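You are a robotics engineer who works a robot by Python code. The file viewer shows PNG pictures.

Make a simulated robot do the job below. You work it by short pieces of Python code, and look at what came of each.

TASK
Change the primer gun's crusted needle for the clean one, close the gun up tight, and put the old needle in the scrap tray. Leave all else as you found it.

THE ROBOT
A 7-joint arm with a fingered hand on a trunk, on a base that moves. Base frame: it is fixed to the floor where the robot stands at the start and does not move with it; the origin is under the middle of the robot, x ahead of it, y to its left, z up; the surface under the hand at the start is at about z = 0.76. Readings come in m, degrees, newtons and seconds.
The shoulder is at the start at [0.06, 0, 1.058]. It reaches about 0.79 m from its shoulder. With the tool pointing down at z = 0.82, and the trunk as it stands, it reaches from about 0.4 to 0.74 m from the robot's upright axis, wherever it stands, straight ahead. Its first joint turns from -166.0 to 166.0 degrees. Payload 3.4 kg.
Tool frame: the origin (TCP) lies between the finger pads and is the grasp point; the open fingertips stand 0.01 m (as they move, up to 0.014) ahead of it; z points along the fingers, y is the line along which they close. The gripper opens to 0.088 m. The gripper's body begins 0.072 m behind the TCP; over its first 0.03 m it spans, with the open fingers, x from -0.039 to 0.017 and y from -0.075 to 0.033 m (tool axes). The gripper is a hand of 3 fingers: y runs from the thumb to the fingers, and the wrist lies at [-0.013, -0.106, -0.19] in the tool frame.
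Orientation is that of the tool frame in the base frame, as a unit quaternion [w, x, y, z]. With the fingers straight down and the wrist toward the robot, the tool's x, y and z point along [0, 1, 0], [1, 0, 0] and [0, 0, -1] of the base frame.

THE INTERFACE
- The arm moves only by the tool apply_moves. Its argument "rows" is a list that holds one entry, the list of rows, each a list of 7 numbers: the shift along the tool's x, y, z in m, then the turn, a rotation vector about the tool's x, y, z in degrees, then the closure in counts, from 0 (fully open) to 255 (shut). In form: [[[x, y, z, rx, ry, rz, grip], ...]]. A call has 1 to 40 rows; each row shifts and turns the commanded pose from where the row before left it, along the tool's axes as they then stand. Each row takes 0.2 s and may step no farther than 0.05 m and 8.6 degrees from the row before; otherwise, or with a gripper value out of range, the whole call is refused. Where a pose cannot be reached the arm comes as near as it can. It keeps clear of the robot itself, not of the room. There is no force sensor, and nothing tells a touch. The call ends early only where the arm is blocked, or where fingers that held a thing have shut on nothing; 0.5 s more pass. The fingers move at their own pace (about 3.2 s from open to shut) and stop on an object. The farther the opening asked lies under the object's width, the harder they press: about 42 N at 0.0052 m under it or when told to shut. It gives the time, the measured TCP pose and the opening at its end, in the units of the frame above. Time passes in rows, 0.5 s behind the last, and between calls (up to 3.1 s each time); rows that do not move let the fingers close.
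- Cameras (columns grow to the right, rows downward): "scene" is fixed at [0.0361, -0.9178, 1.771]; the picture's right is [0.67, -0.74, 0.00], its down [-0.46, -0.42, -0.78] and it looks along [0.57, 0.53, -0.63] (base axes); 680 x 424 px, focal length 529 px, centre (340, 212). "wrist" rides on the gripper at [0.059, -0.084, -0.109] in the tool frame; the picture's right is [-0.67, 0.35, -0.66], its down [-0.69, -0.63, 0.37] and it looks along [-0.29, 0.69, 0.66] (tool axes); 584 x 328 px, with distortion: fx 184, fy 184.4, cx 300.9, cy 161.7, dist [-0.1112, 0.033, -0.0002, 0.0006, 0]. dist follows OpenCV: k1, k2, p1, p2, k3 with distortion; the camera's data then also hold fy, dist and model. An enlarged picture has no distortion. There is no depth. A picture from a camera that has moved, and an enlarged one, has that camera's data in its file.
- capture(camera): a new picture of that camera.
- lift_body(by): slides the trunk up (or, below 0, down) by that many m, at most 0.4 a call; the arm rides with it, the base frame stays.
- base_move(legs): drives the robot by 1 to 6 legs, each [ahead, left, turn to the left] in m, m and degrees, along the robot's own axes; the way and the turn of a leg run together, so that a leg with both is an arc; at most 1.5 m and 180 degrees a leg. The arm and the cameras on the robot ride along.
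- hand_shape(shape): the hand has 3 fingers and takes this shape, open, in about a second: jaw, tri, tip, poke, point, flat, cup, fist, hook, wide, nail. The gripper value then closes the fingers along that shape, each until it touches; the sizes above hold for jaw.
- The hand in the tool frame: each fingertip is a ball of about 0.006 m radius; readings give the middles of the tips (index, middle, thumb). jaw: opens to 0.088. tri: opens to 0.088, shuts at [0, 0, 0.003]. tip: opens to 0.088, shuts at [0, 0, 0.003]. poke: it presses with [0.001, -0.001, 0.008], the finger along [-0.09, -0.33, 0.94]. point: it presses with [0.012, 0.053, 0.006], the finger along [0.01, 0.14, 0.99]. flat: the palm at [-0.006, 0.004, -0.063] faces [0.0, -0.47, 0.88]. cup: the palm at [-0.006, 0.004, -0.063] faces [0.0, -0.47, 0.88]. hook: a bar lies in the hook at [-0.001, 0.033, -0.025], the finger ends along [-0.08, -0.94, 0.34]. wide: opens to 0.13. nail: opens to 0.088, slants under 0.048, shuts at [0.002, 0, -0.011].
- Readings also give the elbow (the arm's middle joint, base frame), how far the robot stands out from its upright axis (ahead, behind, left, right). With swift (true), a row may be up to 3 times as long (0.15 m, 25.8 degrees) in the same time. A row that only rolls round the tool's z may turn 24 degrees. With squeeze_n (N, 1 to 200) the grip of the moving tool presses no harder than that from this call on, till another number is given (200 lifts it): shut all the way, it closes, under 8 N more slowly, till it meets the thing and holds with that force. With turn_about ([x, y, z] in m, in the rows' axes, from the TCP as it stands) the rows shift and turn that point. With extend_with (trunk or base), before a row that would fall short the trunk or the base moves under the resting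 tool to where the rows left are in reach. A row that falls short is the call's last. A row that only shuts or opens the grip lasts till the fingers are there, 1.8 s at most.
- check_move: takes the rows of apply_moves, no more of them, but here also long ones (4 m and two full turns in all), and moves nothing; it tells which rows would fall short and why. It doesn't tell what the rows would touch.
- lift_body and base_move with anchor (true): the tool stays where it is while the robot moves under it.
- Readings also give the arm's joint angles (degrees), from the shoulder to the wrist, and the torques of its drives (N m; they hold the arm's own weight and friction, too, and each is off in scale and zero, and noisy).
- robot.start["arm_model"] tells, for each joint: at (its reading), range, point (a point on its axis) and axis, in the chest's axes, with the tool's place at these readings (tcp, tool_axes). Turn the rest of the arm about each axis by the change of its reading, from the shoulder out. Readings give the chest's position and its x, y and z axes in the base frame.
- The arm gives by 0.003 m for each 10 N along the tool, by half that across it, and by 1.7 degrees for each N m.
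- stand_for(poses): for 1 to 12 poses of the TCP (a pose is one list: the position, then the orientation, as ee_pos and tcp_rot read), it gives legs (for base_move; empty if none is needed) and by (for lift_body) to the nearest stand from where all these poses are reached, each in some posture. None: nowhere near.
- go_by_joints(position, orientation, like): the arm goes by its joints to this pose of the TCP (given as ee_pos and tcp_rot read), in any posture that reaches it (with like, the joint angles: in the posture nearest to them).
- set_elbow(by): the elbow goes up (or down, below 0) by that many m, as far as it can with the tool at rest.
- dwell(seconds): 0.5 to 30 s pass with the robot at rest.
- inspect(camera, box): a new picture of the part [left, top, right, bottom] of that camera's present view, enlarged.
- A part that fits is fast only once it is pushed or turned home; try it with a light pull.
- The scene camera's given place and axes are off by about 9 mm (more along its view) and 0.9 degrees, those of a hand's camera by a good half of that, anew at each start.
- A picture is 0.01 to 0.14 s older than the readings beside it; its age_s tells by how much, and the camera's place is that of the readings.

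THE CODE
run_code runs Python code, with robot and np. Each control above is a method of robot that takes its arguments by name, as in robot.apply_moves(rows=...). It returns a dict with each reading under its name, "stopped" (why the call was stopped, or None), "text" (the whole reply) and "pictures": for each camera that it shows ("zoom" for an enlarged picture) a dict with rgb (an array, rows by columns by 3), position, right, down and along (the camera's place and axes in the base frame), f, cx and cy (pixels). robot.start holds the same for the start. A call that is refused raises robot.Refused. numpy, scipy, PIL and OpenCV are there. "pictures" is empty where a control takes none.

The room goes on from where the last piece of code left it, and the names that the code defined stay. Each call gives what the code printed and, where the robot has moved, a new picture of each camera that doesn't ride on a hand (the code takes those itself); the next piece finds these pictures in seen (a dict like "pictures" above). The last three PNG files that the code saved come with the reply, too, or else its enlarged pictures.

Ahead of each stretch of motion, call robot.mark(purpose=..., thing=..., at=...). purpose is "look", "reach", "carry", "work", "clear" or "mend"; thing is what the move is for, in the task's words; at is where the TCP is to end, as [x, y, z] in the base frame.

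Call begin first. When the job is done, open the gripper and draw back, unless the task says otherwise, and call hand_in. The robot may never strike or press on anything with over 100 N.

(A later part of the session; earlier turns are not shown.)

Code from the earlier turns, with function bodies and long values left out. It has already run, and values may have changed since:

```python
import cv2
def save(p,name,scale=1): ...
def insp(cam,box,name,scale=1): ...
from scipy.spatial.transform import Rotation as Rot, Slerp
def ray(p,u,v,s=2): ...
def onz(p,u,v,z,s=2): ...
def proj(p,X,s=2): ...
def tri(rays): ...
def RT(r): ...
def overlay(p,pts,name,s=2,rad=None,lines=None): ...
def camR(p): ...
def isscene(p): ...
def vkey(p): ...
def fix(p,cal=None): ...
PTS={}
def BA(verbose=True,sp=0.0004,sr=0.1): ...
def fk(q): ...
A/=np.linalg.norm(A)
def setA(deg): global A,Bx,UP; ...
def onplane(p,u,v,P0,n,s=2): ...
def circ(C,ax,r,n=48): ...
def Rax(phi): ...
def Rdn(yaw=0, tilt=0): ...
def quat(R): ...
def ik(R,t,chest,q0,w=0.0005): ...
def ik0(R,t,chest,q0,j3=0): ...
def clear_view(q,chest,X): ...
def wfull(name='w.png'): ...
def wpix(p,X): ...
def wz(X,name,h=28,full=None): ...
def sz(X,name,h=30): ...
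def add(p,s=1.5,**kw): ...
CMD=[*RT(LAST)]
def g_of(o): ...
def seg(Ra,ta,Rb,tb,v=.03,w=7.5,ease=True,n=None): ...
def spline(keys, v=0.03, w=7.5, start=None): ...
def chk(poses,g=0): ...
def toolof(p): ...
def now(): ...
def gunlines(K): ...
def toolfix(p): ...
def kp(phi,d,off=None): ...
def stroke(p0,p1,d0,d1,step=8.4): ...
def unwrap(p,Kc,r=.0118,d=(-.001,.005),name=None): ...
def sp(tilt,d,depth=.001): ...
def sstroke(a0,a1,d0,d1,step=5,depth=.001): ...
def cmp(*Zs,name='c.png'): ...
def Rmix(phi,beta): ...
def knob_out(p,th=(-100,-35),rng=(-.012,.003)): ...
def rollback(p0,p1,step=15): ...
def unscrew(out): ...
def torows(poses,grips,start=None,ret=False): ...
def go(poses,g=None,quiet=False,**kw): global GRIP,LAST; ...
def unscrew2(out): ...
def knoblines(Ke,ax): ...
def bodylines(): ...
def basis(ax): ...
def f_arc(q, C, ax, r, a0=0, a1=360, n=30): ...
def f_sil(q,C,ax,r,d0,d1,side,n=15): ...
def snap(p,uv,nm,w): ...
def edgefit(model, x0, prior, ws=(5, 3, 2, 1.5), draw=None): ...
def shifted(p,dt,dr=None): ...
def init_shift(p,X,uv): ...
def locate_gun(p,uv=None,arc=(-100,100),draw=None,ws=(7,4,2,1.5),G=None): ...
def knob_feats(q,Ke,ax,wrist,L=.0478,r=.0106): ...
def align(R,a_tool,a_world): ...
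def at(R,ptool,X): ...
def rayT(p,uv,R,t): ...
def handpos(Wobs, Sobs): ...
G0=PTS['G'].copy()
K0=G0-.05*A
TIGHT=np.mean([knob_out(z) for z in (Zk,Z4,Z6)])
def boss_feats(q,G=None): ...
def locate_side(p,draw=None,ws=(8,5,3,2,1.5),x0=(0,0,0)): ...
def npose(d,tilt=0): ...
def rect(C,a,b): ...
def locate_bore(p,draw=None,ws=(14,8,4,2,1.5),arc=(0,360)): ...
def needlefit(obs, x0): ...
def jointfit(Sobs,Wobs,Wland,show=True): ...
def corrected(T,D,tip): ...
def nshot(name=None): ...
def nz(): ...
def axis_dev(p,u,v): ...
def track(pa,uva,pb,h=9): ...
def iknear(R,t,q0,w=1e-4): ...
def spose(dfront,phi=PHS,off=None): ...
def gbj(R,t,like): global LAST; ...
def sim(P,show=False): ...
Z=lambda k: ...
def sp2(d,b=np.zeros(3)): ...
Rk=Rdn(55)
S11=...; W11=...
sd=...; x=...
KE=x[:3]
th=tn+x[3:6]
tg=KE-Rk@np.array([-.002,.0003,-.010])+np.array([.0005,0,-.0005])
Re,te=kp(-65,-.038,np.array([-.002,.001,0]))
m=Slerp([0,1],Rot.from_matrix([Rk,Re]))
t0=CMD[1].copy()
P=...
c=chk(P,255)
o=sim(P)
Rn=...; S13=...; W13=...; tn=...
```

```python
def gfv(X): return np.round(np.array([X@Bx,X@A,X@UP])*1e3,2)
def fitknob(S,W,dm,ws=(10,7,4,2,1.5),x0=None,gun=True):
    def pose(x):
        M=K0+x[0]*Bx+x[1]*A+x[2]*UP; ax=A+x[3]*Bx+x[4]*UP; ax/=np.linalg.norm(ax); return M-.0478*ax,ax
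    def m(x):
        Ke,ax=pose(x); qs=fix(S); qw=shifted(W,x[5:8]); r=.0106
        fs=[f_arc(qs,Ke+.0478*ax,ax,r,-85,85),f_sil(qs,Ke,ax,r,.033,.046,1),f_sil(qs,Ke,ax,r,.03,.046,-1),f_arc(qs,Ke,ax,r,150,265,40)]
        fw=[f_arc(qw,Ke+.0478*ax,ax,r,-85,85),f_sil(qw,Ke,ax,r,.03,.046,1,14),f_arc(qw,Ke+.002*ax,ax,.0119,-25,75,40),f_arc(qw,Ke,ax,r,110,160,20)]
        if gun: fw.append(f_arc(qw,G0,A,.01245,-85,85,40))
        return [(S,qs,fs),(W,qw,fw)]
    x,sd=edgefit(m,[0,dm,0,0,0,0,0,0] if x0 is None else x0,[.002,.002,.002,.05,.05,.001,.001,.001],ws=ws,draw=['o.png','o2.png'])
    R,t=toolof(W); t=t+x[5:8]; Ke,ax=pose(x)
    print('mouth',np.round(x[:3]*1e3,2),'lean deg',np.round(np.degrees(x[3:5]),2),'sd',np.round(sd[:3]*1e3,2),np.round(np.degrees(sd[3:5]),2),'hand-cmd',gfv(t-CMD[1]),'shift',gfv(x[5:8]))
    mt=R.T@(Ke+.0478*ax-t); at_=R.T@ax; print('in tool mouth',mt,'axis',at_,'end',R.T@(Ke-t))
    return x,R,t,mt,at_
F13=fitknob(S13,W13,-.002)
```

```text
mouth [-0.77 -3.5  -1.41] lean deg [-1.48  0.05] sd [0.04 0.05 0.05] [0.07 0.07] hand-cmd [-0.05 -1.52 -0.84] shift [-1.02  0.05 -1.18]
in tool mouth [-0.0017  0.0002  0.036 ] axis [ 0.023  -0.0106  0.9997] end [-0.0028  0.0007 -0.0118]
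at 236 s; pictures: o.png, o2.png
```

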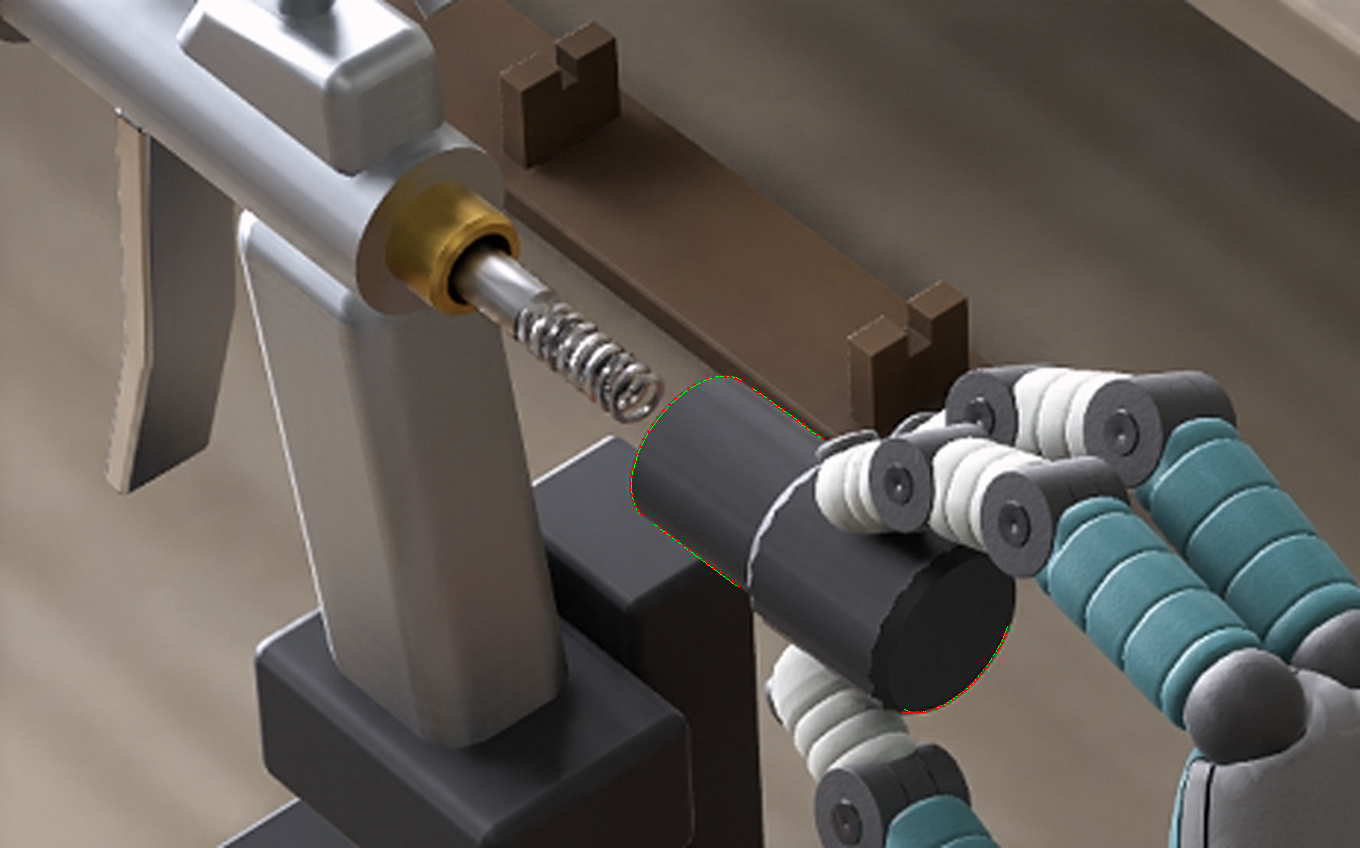

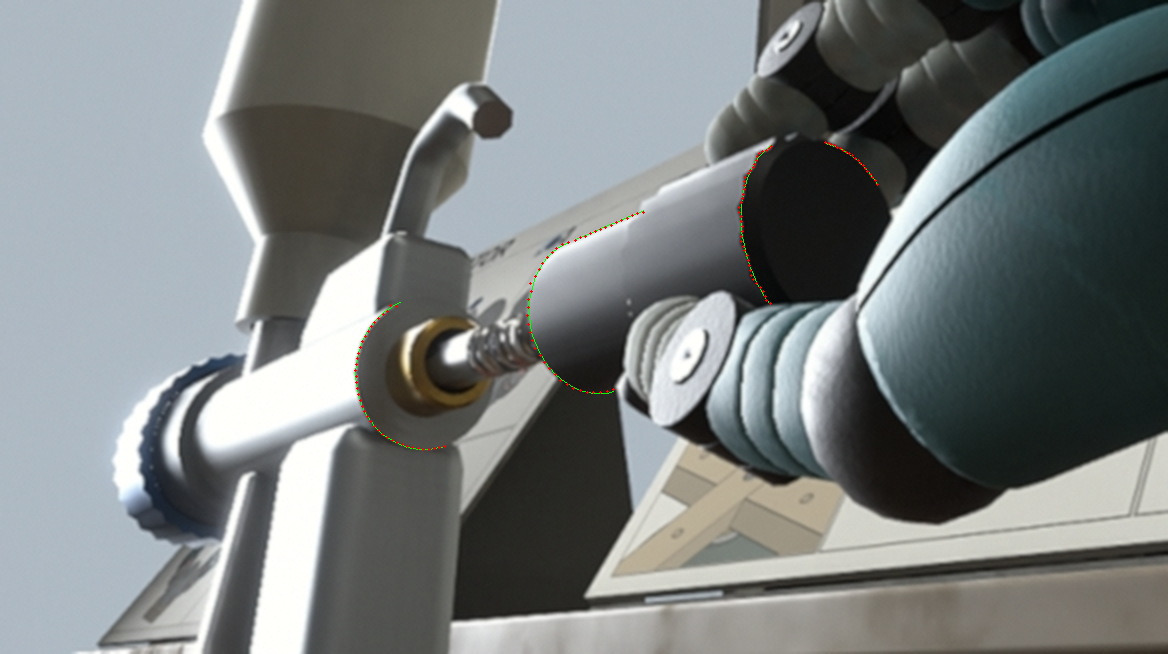

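```python
x,Rt,tt,MT,AT=F13
bias=tt-CMD[1]
def kq(phi,dm,b=None):
    R=align(Rax(phi),AT,A); return (R,K0+dm*A-R@MT-(bias if b is None else b))
P=[kq(-65,d) for d in (.001,.008,.016,.024,.031,.0365)]
r=go(P,255)
Rn,tn=now()
S14=sz(K0+.02*A,'sz.png',22)
W14=wz(K0+.02*A,'wz.png',40)
F14=fitknob(S14,W14,.0365)
```

```text
t 238.2 stopped None pos [ 0.6402 -0.2741  0.9615] err mm [ 0.7 -0.1 -0.2] deg [ 0.03 -0.06 -0.08] open 0.0177
  q [49.4, 87.7, 72.4, 82.1, 62.0, 59.9, -111.4] tq [-0.39, -10.82, 6.12, -0.56, 0.31, 0.44, -0.02] tips [[0.0052, 0.014, 0.0036], [-0.0108, 0.0157, 0.0034], [0.0003, -0.0153, 0.002]] chest z 0.9477
settled [ 0.6388 -0.2751  0.9623] err mm [-0.72 -1.12  0.59] deg [ 0.07 -0.16 -0.02]
mouth [-0.25 37.06  0.13] lean deg [0.08 0.1 ] sd [0.04 0.04 0.04] [0.06 0.06] hand-cmd [-0.02 -0.69 -0.65] shift [ 0.61  0.49 -1.24]
in tool mouth [-0.0015 -0.0001  0.0358] axis [ 0.0222 -0.0098  0.9997] end [-0.0025  0.0004 -0.012 ]
at 238 s; pictures: scene, wz.png, o.png, o2.png
```

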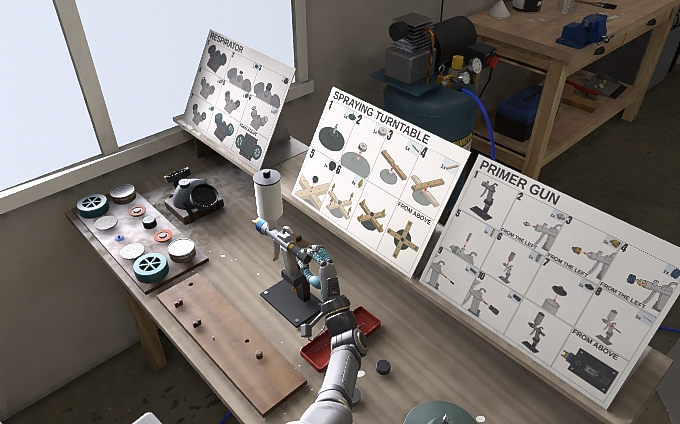

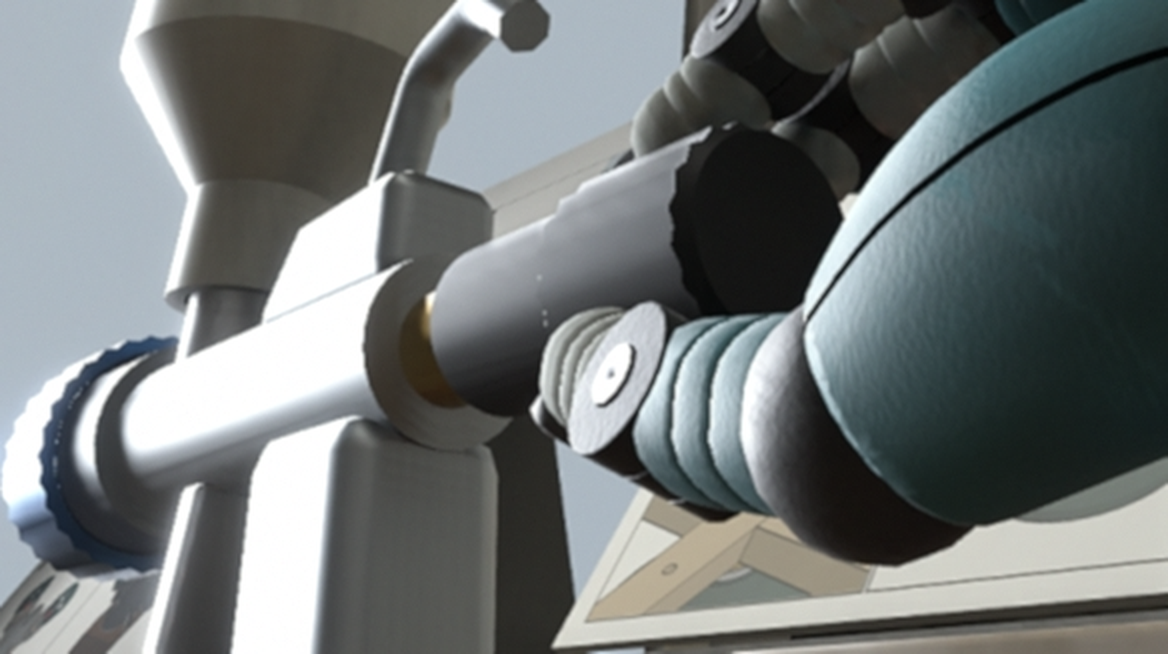

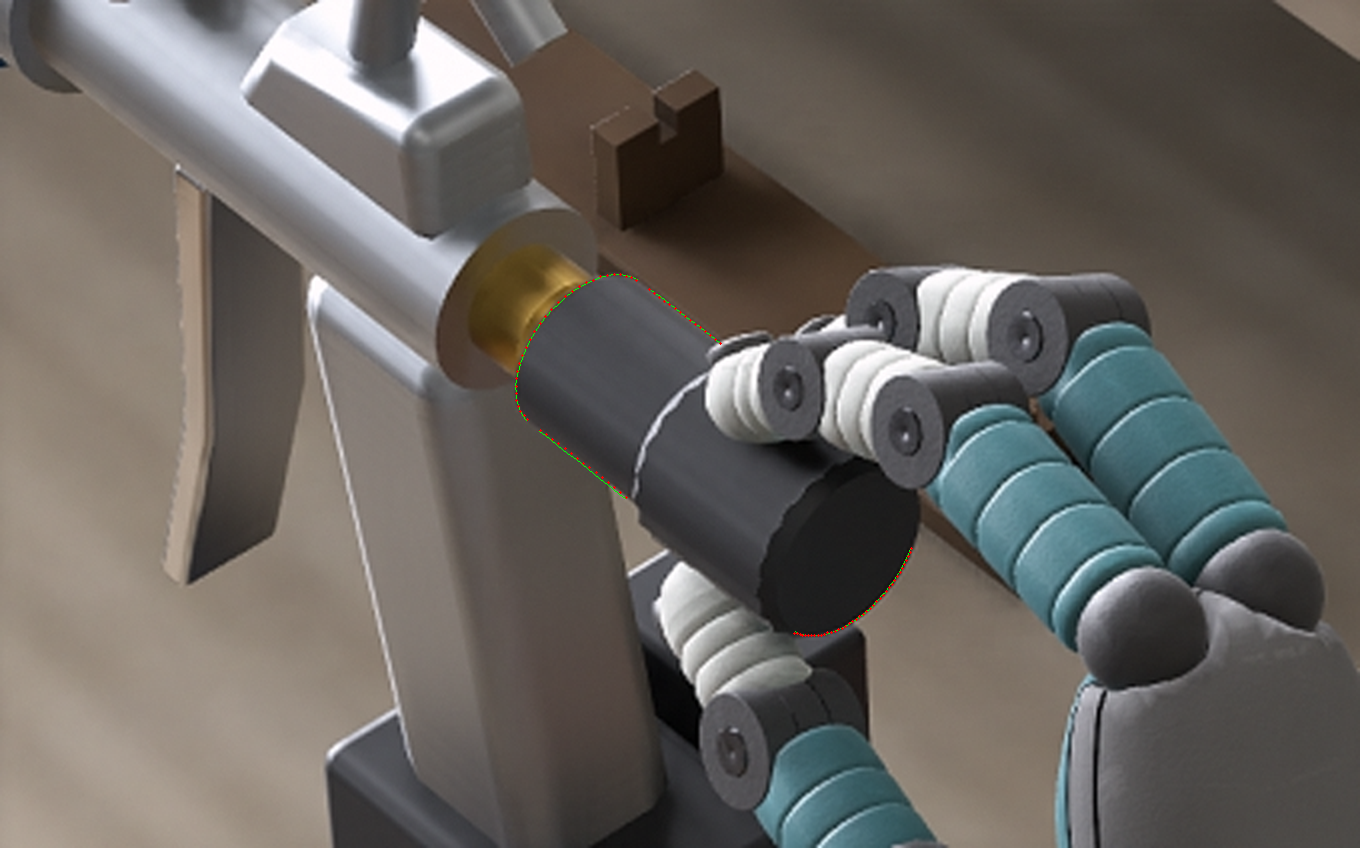

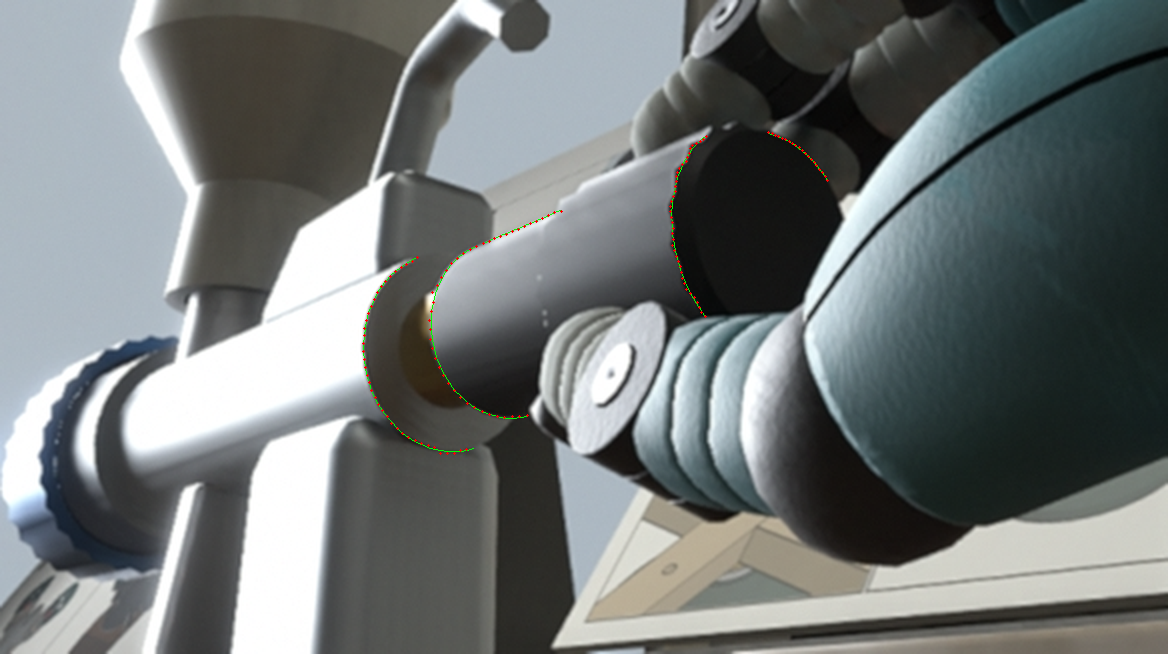

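```python
x,Rt,tt,MT,AT=F14; bias=tt-CMD[1]
robot.mark(purpose='work',thing='rear knob of the primer gun',at=[float(v) for v in kq(-65,.046)[1]])
P=[kq(-65,d) for d in (.0385,.040,.0415,.043,.0445,.046)]
r=go(P,255)
Rn,tn=now()
S15=sz(K0+.02*A,'sz.png',25)
W15=wz(K0+.02*A,'wz.png',40)
F15=fitknob(S15,W15,.0445); print(knob_out(S15),TIGHT)
```

```text
t 239.6 stopped None pos [ 0.6402 -0.2661  0.9602] err mm [-0.3 -1.  -1.4] deg [ 0.14 -0.05 -0.16] open 0.0177
  q [48.6, 88.0, 72.7, 82.2, 62.3, 59.2, -112.2] tq [-1.48, -11.87, 6.56, 0.27, 0.3, 0.34, 0.0] tips [[0.0052, 0.014, 0.0036], [-0.01, 0.014, 0.0034], [0.0003, -0.0153, 0.002]] chest z 0.9477
settled [ 0.6389 -0.2672  0.9608] err mm [-1.58 -2.05 -0.82] deg [ 0.02 -0.14 -0.17]
mouth [-0.06 43.73  0.27] lean deg [0.58 0.3 ] sd [0.04 0.04 0.04] [0.06 0.07] hand-cmd [-0.26 -2.36 -0.36] shift [ 1.15 -0.19  0.47]
in tool mouth [-0.0016 -0.0001  0.0352] axis [ 0.0177 -0.0025  0.9998] end [-0.0024 -0.     -0.0126]
3.38 -0.6066666666666666
at 240 s; pictures: scene, wz.png, o.png, o2.png
```

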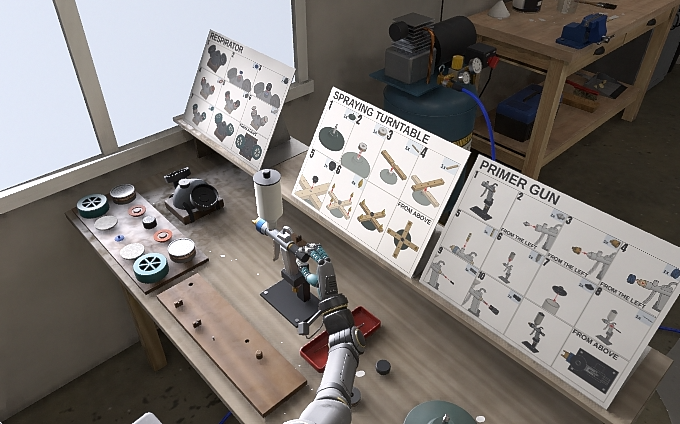

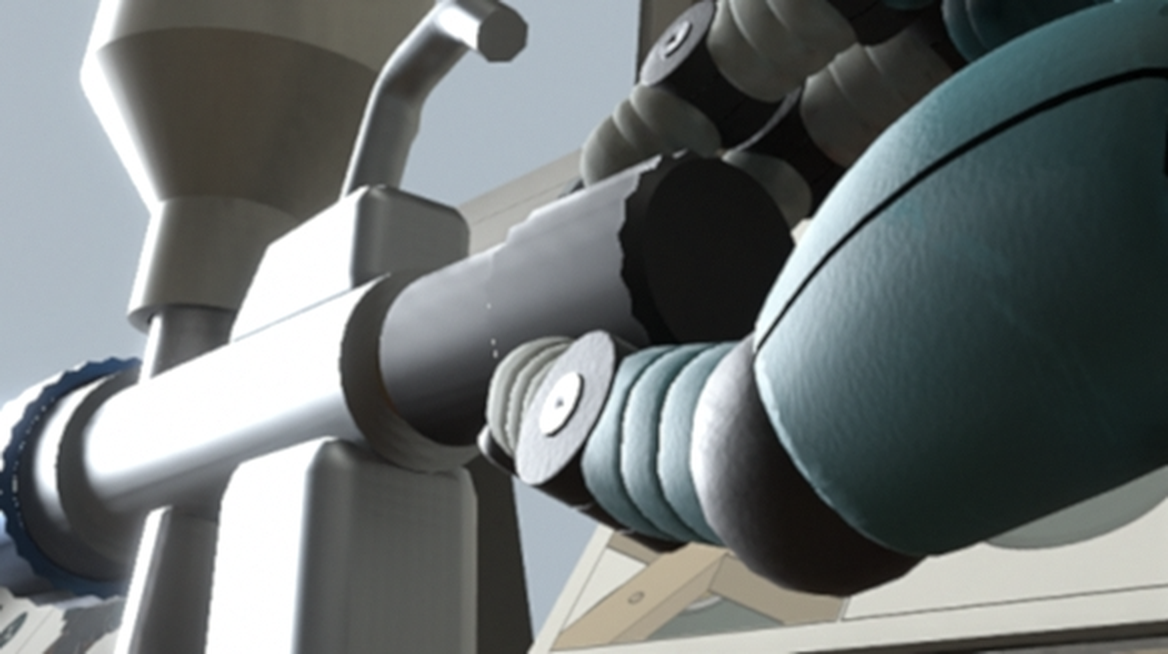

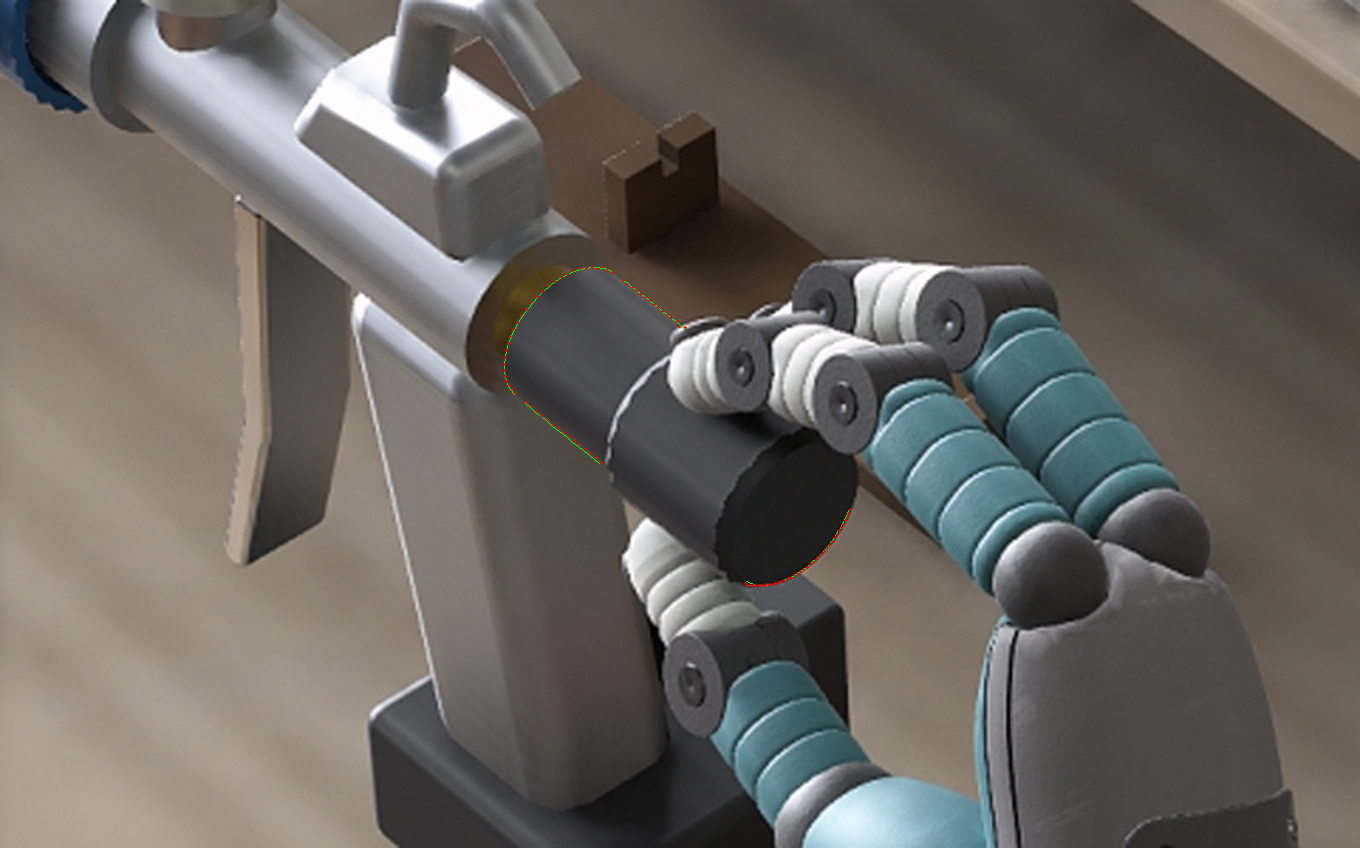

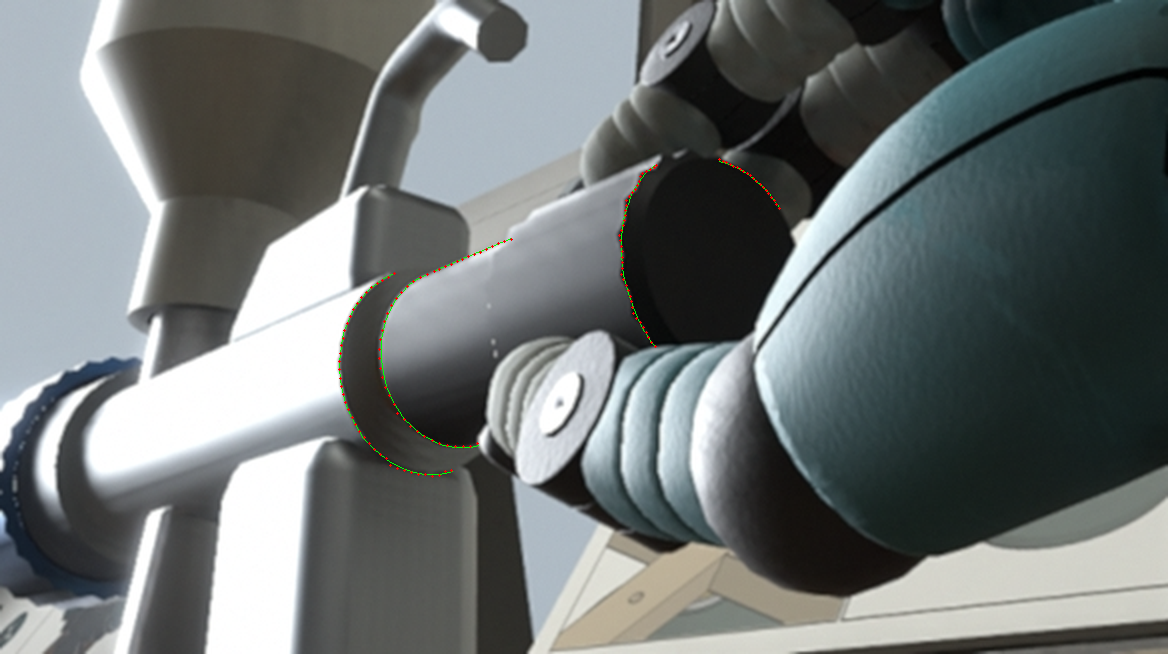

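```python
def ease(n):
    w=np.ones(n); w[0]=w[-1]=.5; return np.cumsum(w)/w.sum()
b0=bias.copy(); b1=np.array([0,-.001,0]); AT0=AT.copy(); MT0=MT.copy()
P=[]
for a in ease(23):
    AT=AT0*(1-a)+F15[4]*a; AT/=np.linalg.norm(AT)
    P.append(kq(-65+180*a,.046+.0007*a,b0*(1-a)+b1*a))
c=chk(P,255)
if 'every row is in reach' in c['text']:
    robot.mark(purpose='work',thing='rear knob of the primer gun',at=[float(v) for v in P[-1][1]])
    r=go(P,255); print(r['elbow'])
    Rn,tn=now()
    S16=sz(K0+.02*A,'sz.png',25)
    W16=wz(K0+.02*A,'wz.png',40)
    print(knob_out(S16)-TIGHT)
```

```text
every row is in reach
fingertips at the last pose, as now bent (base frame): [[0.643, -0.261, 0.945], [0.63, -0.26, 0.951], [0.651, -0.263, 0.974]]
t 245.0 stopped None pos [ 0.6442 -0.2654  0.9603] err mm [-0.3 -1.   1. ] deg [-0.32  0.1  -0.17] open 0.0166
  q [14.7, 57.5, 25.0, 41.5, 34.7, 96.5, 108.8] tq [-2.16, -13.27, 2.71, -4.82, 0.81, -0.05, -0.01] tips [[0.0051, 0.013, 0.0037], [-0.0088, 0.0143, 0.0028], [0.0008, -0.0146, 0.0031]] chest z 0.9476
[0.3509, -0.4568, 1.0662]
settled [ 0.6443 -0.2673  0.9599] err mm [-0.15 -2.85  0.53] deg [-0.25  0.06 -0.18]
3.5666666666666664
at 245 s; pictures: scene, sz.png, wz.png
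```

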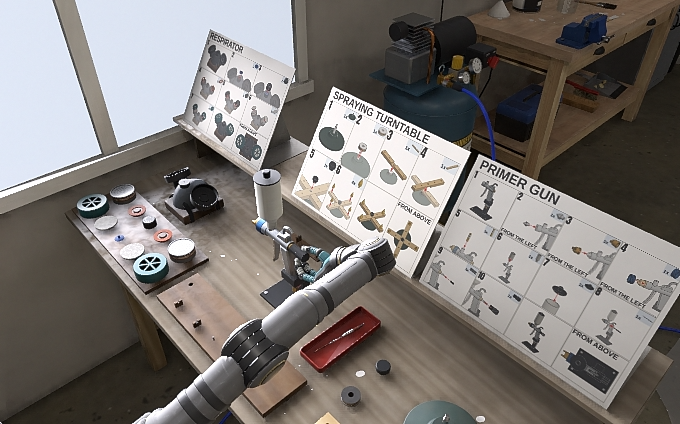

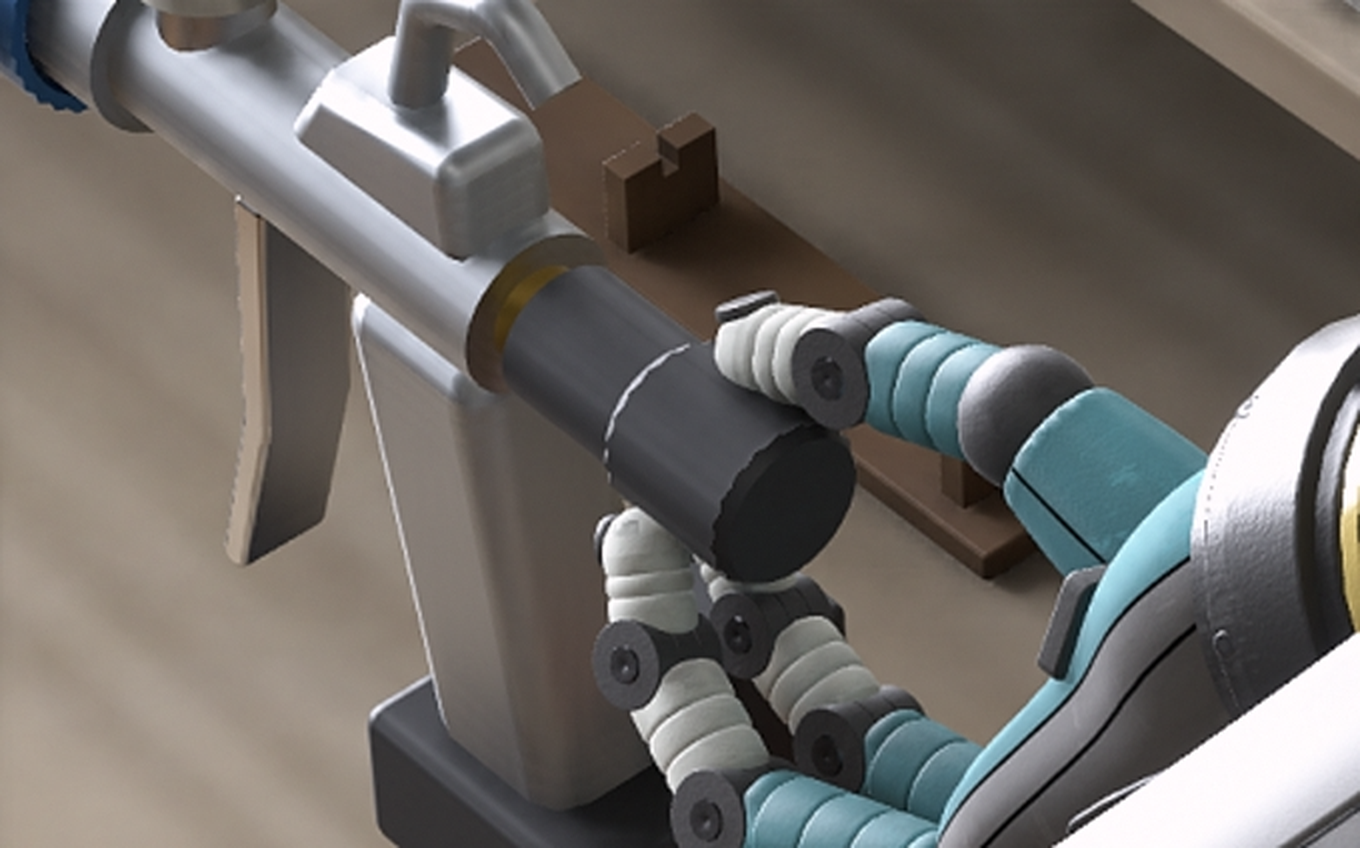

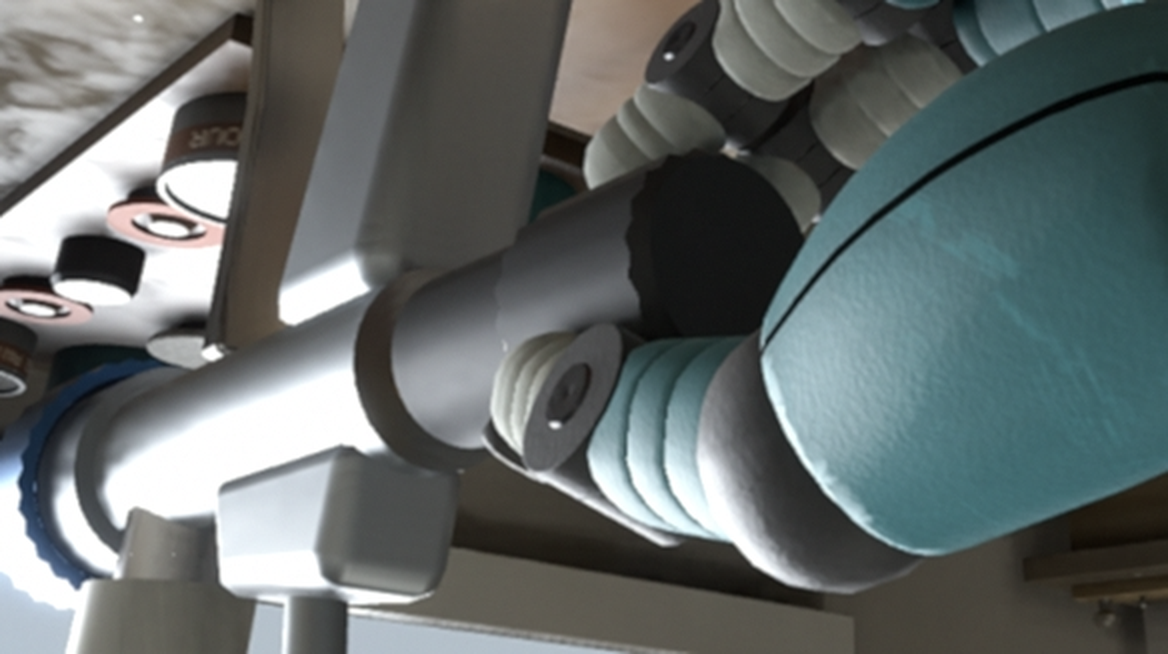

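```python
t0=CMD[1].copy(); R0=CMD[0].copy()
robot.mark(purpose='work',thing='rear knob of the primer gun',at=[float(v) for v in t0-.0045*A])
r=go([(R0,t0-.0025*A),(R0,t0-.0045*A)],255)
Rn,tn=now()
S17=sz(K0+.02*A,'sz.png',25)
print(knob_out(S17)-TIGHT, gfv(CMD[1]-K0))
```

```text
t 245.9 stopped None pos [ 0.6455 -0.2675  0.9585] err mm [ 1.4  1.4 -0.8] deg [-0.12  0.02  0.03] open 0.0162
  q [14.8, 57.8, 25.0, 41.1, 34.8, 96.9, 108.5] tq [1.33, -13.51, 1.36, -5.0, 0.24, 0.09, 0.01] tips [[0.0047, 0.0144, 0.0029], [-0.0103, 0.0142, 0.0038], [0.0006, -0.0162, 0.0031]] chest z 0.9475
settled [ 0.6439 -0.2681  0.9609] err mm [-0.19  0.85  1.53] deg [-0.01 -0.05  0.02]
3.5266666666666664 [ 1.77  7.45 -0.89]
at 246 s; pictures: scene, sz.png
```

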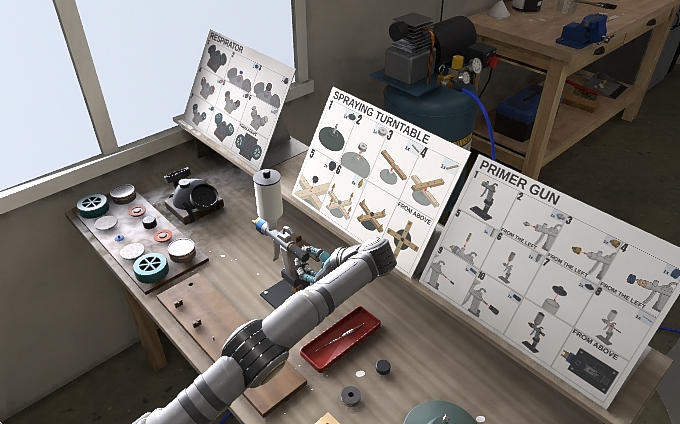

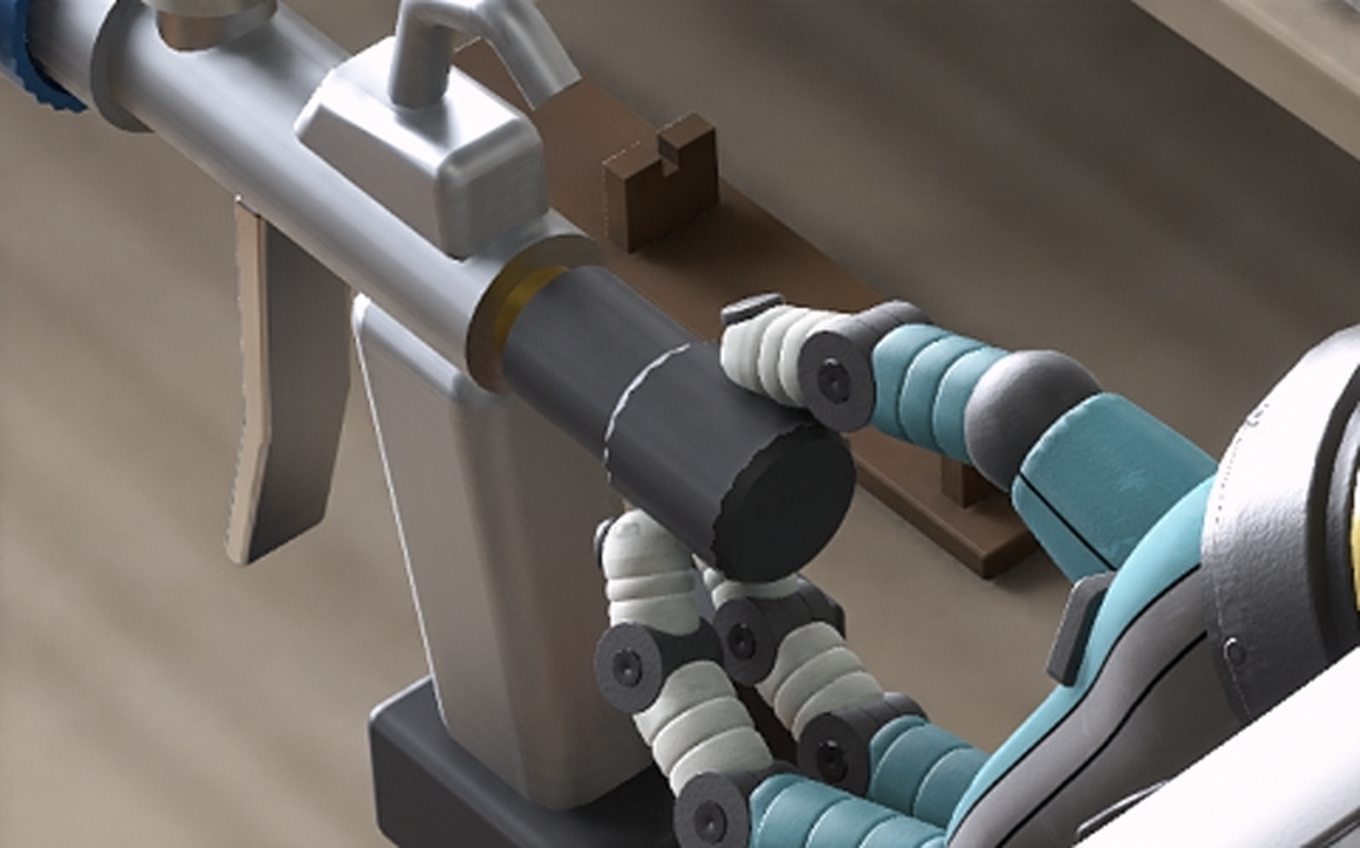

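```python
OFFK=np.array([-.002,0,0])
def screw(out,end=115):
    d=.0115-out
    robot.mark(purpose='reach',thing='rear knob of the primer gun',at=[float(v) for v in kp(-65,d)[1]])
    p=[tuple(CMD)]+rollback(115,-65); p[-1]=kp(-65,d)
    r=go(p,g_of(.038),quiet=True)
    if r['stopped'] or r['elbow'][2]<.88: print('halt',r['text']); return None
    robot.mark(purpose='work',thing='rear knob of the primer gun',at=[float(v) for v in kp(end,d+.0005)[1]])
    r=go([tuple(CMD)]+stroke(-65,end,d,d+.0005),255)
    S=sz(K0+.02*A,'sz.png',25); o=knob_out(S)-TIGHT; print('out',round(o,2),r['elbow']); HIST.append(S)
    return o*1e-3
HIST=[]
out=.00353
for k in range(2):
    o=screw(out)
    if o is None or abs(out-o-.0005)>.0002: break
    out=o
```

```text
t 256.5 stopped None pos [ 0.6453 -0.2664  0.9589] err mm [ 1.1  1.5 -0.5] deg [-0.3   0.03 -0.05] open 0.0174
  q [15.3, 56.2, 25.0, 43.7, 34.9, 95.2, 108.6] tq [0.06, -13.11, 1.67, -5.18, 0.46, -0.08, 0.04] tips [[0.0056, 0.0132, 0.003], [-0.0098, 0.0139, 0.0028], [0.0005, -0.0147, 0.0021]] chest z 0.9486
out 3.07 [0.3531, -0.458, 1.0686]
t 267.8 stopped None pos [ 0.6442 -0.2671  0.9599] err mm [-0.1  0.3  0.5] deg [-0.24  0.09 -0.14] open 0.0153
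  q [15.5, 56.0, 25.2, 44.4, 34.8, 94.9, 108.5] tq [0.5, -15.63, 2.85, -5.72, 1.25, 0.22, -0.14] tips [[0.005, 0.0135, 0.0037], [-0.0084, 0.0141, 0.0041], [0.0002, -0.0161, 0.0021]] chest z 0.949
out 2.51 [0.348, -0.4576, 1.0678]
at 268 s; pictures: scene, sz.png
```

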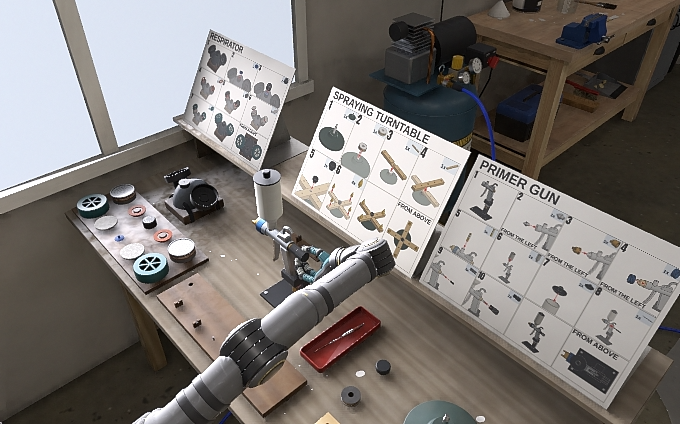

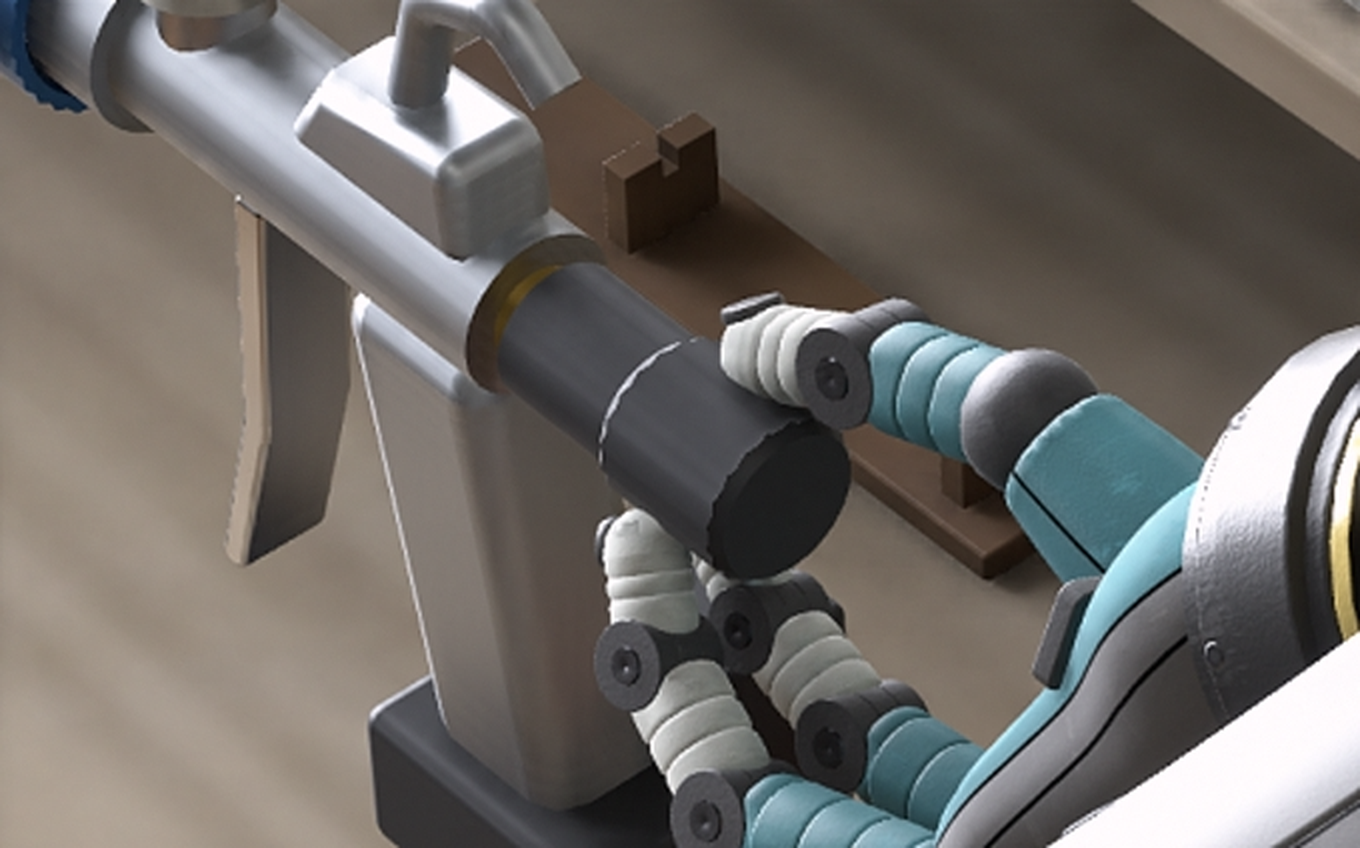

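```python
for k in range(4):
    o=screw(out)
    if o is None or abs(out-o-.0005)>.0002: print('unexpected',o); break
    out=o
```

```text
t 278.0 stopped None pos [ 0.6443 -0.2654  0.9593] err mm [-0.1  1.5 -0.1] deg [-0.51  0.02  0.16] open 0.0152
  q [15.2, 56.3, 25.1, 43.4, 34.5, 95.5, 108.9] tq [-0.36, -14.77, 2.38, -6.15, 1.11, -0.05, -0.03] tips [[0.0046, 0.0141, 0.0043], [-0.0098, 0.0141, 0.0038], [0.0024, -0.0149, 0.002]] chest z 0.9485
out 2.01 [0.3493, -0.4584, 1.0644]
t 288.8 stopped None pos [ 0.6439 -0.2666  0.9598] err mm [-0.4 -0.2  0.4] deg [-0.26  0.01 -0.22] open 0.0161
  q [15.6, 55.9, 25.5, 44.3, 34.6, 94.9, 108.7] tq [0.67, -14.85, 2.9, -6.19, 1.18, 0.3, -0.06] tips [[0.005, 0.013, 0.0034], [-0.0105, 0.013, 0.0028], [-0.0007, -0.015, 0.0024]] chest z 0.9461
out 1.53 [0.3501, -0.4602, 1.0662]
t 299.4 stopped None pos [ 0.6443 -0.2667  0.9588] err mm [-0.1 -0.8 -0.6] deg [-0.21 -0.07  0.01] open 0.0165
  q [15.4, 56.4, 25.4, 43.5, 34.5, 95.3, 108.8] tq [-0.16, -15.64, 3.02, -6.44, 1.43, 0.39, -0.1] tips [[0.0058, 0.0138, 0.0027], [-0.0099, 0.0138, 0.0036], [-0.0002, -0.016, 0.0012]] chest z 0.9485
out 1.01 [0.3516, -0.4591, 1.0661]
t 310.1 stopped None pos [ 0.6445 -0.2654  0.9582] err mm [ 0.1  0.  -1.2] deg [-0.48  0.12 -0.09] open 0.0157
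  q [15.4, 56.1, 25.5, 43.8, 34.4, 95.0, 109.0] tq [-0.14, -14.87, 2.73, -5.93, 1.16, 0.46, -0.09] tips [[0.0054, 0.0133, 0.0037], [-0.0097, 0.0148, 0.0038], [0.001, -0.0143, 0.0018]] chest z 0.9485
out 0.53 [0.3514, -0.4603, 1.0646]
at 310 s; pictures: scene, sz.png
```

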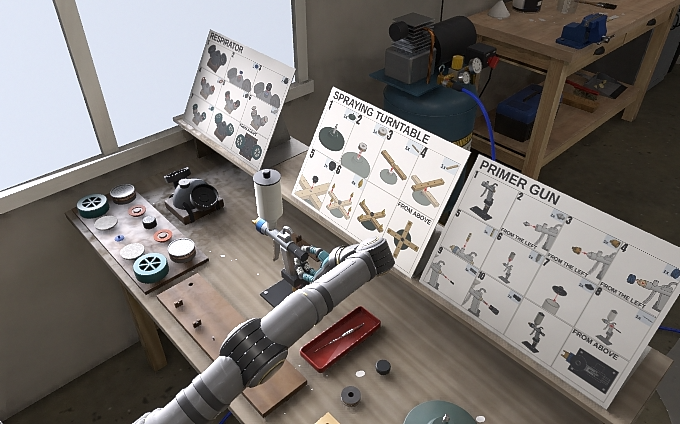

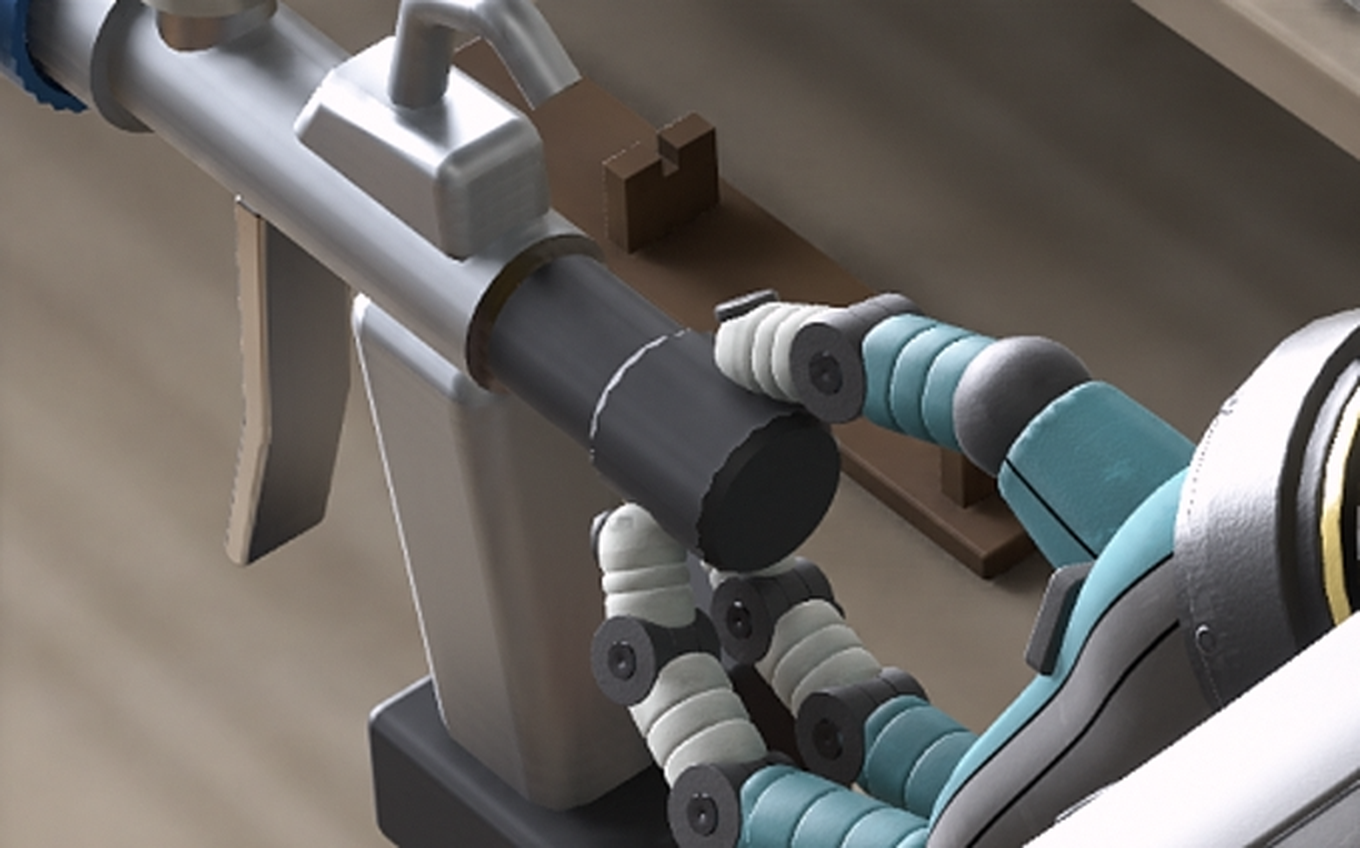

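```python
def phase(p,out=None,th=(-105,-5),edge=.002):
    q=fix(p); o=knob_out(p)*1e-3 if out is None else out
    T=np.radians(np.arange(th[0],th[1],.5)); ds=np.arange(-.0016,.0016,.00002)-o
    X=K0+(edge+ds[:,None,None])*A+.0118*(np.cos(T)[None,:,None]*UP+np.sin(T)[None,:,None]*Bx)
    uv=proj(q,X.reshape(-1,3),1).reshape(len(ds),len(T),2).astype(np.float32)-.5
    g=cv2.remap(p['rgb'].mean(2).astype(np.float32),uv[...,0],uv[...,1],cv2.INTER_LINEAR)
    lo=g[:15].mean(0); hi=g[-15:].mean(0); lo=np.polyval(np.polyfit(T,lo,3),T); hi=np.polyval(np.polyfit(T,hi,3),T)
    e=((g-lo)/(hi-lo)).mean(0)*3.2; w=np.clip(hi-lo,0,None)
    M=np.c_[np.cos(18*T),np.sin(18*T),np.ones_like(T),T,T*T,T**3]; c=np.linalg.lstsq(M*w[:,None],e*w,rcond=None)[0]
    return round(np.degrees(np.arctan2(c[1],c[0]))/18%20,1),round(np.hypot(c[0],c[1]),3)
for S in [S15,S16,S17]+HIST: print(round(knob_out(S)-TIGHT,2),phase(S))
for k,v in list(globals().items()):
    if isinstance(v,dict) and 'rgb' in v and abs(v['position'][2]-1.771)<.02 and v['f']>2000:
        t=v.get('read',{}).get('t',-1)
        if t<60:
            try: print(k,t,round(v['f']),round(knob_out(v)-TIGHT,2),phase(v))
            except Exception as e: pass
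```

```text
3.99 (np.float64(16.3), np.float64(0.241))
3.57 (np.float64(14.1), np.float64(0.22))
3.53 (np.float64(14.5), np.float64(0.199))
3.07 (np.float64(8.2), np.float64(0.163))
2.51 (np.float64(8.1), np.float64(0.203))
2.01 (np.float64(8.9), np.float64(0.19))
1.53 (np.float64(8.6), np.float64(0.175))
1.01 (np.float64(7.8), np.float64(0.144))
0.53 (np.float64(4.0), np.float64(0.192))
code115:8: RuntimeWarning: invalid value encountered in divide
  e=((g-lo)/(hi-lo)).mean(0)*3.2; w=np.clip(hi-lo,0,None)
p3 -1 2242 12.61 (np.float64(0.0), np.float64(0.0))
Zg -1 3203 -0.07 (np.float64(14.8), np.float64(0.245))
Zn -1 3203 12.61 (np.float64(0.0), np.float64(0.0))
Zk -1 4982 -0.01 (np.float64(14.9), np.float64(0.229))
Zh -1 3203 12.61 (np.float64(0.0), np.float64(0.0))
zk -1 4982 8.69 (np.float64(6.8), np.float64(8.77))
zg -1 3203 7.33 (np.float64(16.4), np.float64(0.987))
zn -1 3203 12.61 (np.float64(0.0), np.float64(0.0))
Z1h 2.6 3202 0.01 (np.float64(13.3), np.float64(0.257))
Z3 9.2 3203 -0.11 (np.float64(14.4), np.float64(0.222))
Z4 12.2 4483 -0.01 (np.float64(14.9), np.float64(0.228))
Z5 17.4 4483 -0.09 (np.float64(12.5), np.float64(0.091))
Z6 23.7 4483 0.03 (np.float64(11.9), np.float64(0.136))
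Z8 28.3 4483 0.07 (np.float64(11.3), np.float64(0.188))
Z9 33.6 3737 0.03 (np.float64(11.1), np.float64(0.12))
Z10 35.4 4483 0.01 (np.float64(8.4), np.float64(0.148))
Z11 37.3 4483 0.03 (np.float64(11.7), np.float64(0.134))
Z12 39.4 4483 0.15 (np.float64(17.7), np.float64(0.271))
Z13 46.4 4483 0.25 (np.float64(18.1), np.float64(0.219))
Z14 49.5 4483 0.23 (np.float64(12.6), np.float64(0.228))
Z15 53.8 4483 0.81 (np.float64(2.7), np.float64(0.23))
Z16 54.3 4483 0.79 (np.float64(2.6), np.float64(0.219))
P9 -1 3449 12.61 (np.float64(0.0), np.float64(0.0))
at 310 s; pictures: none, as the robot has not moved
```

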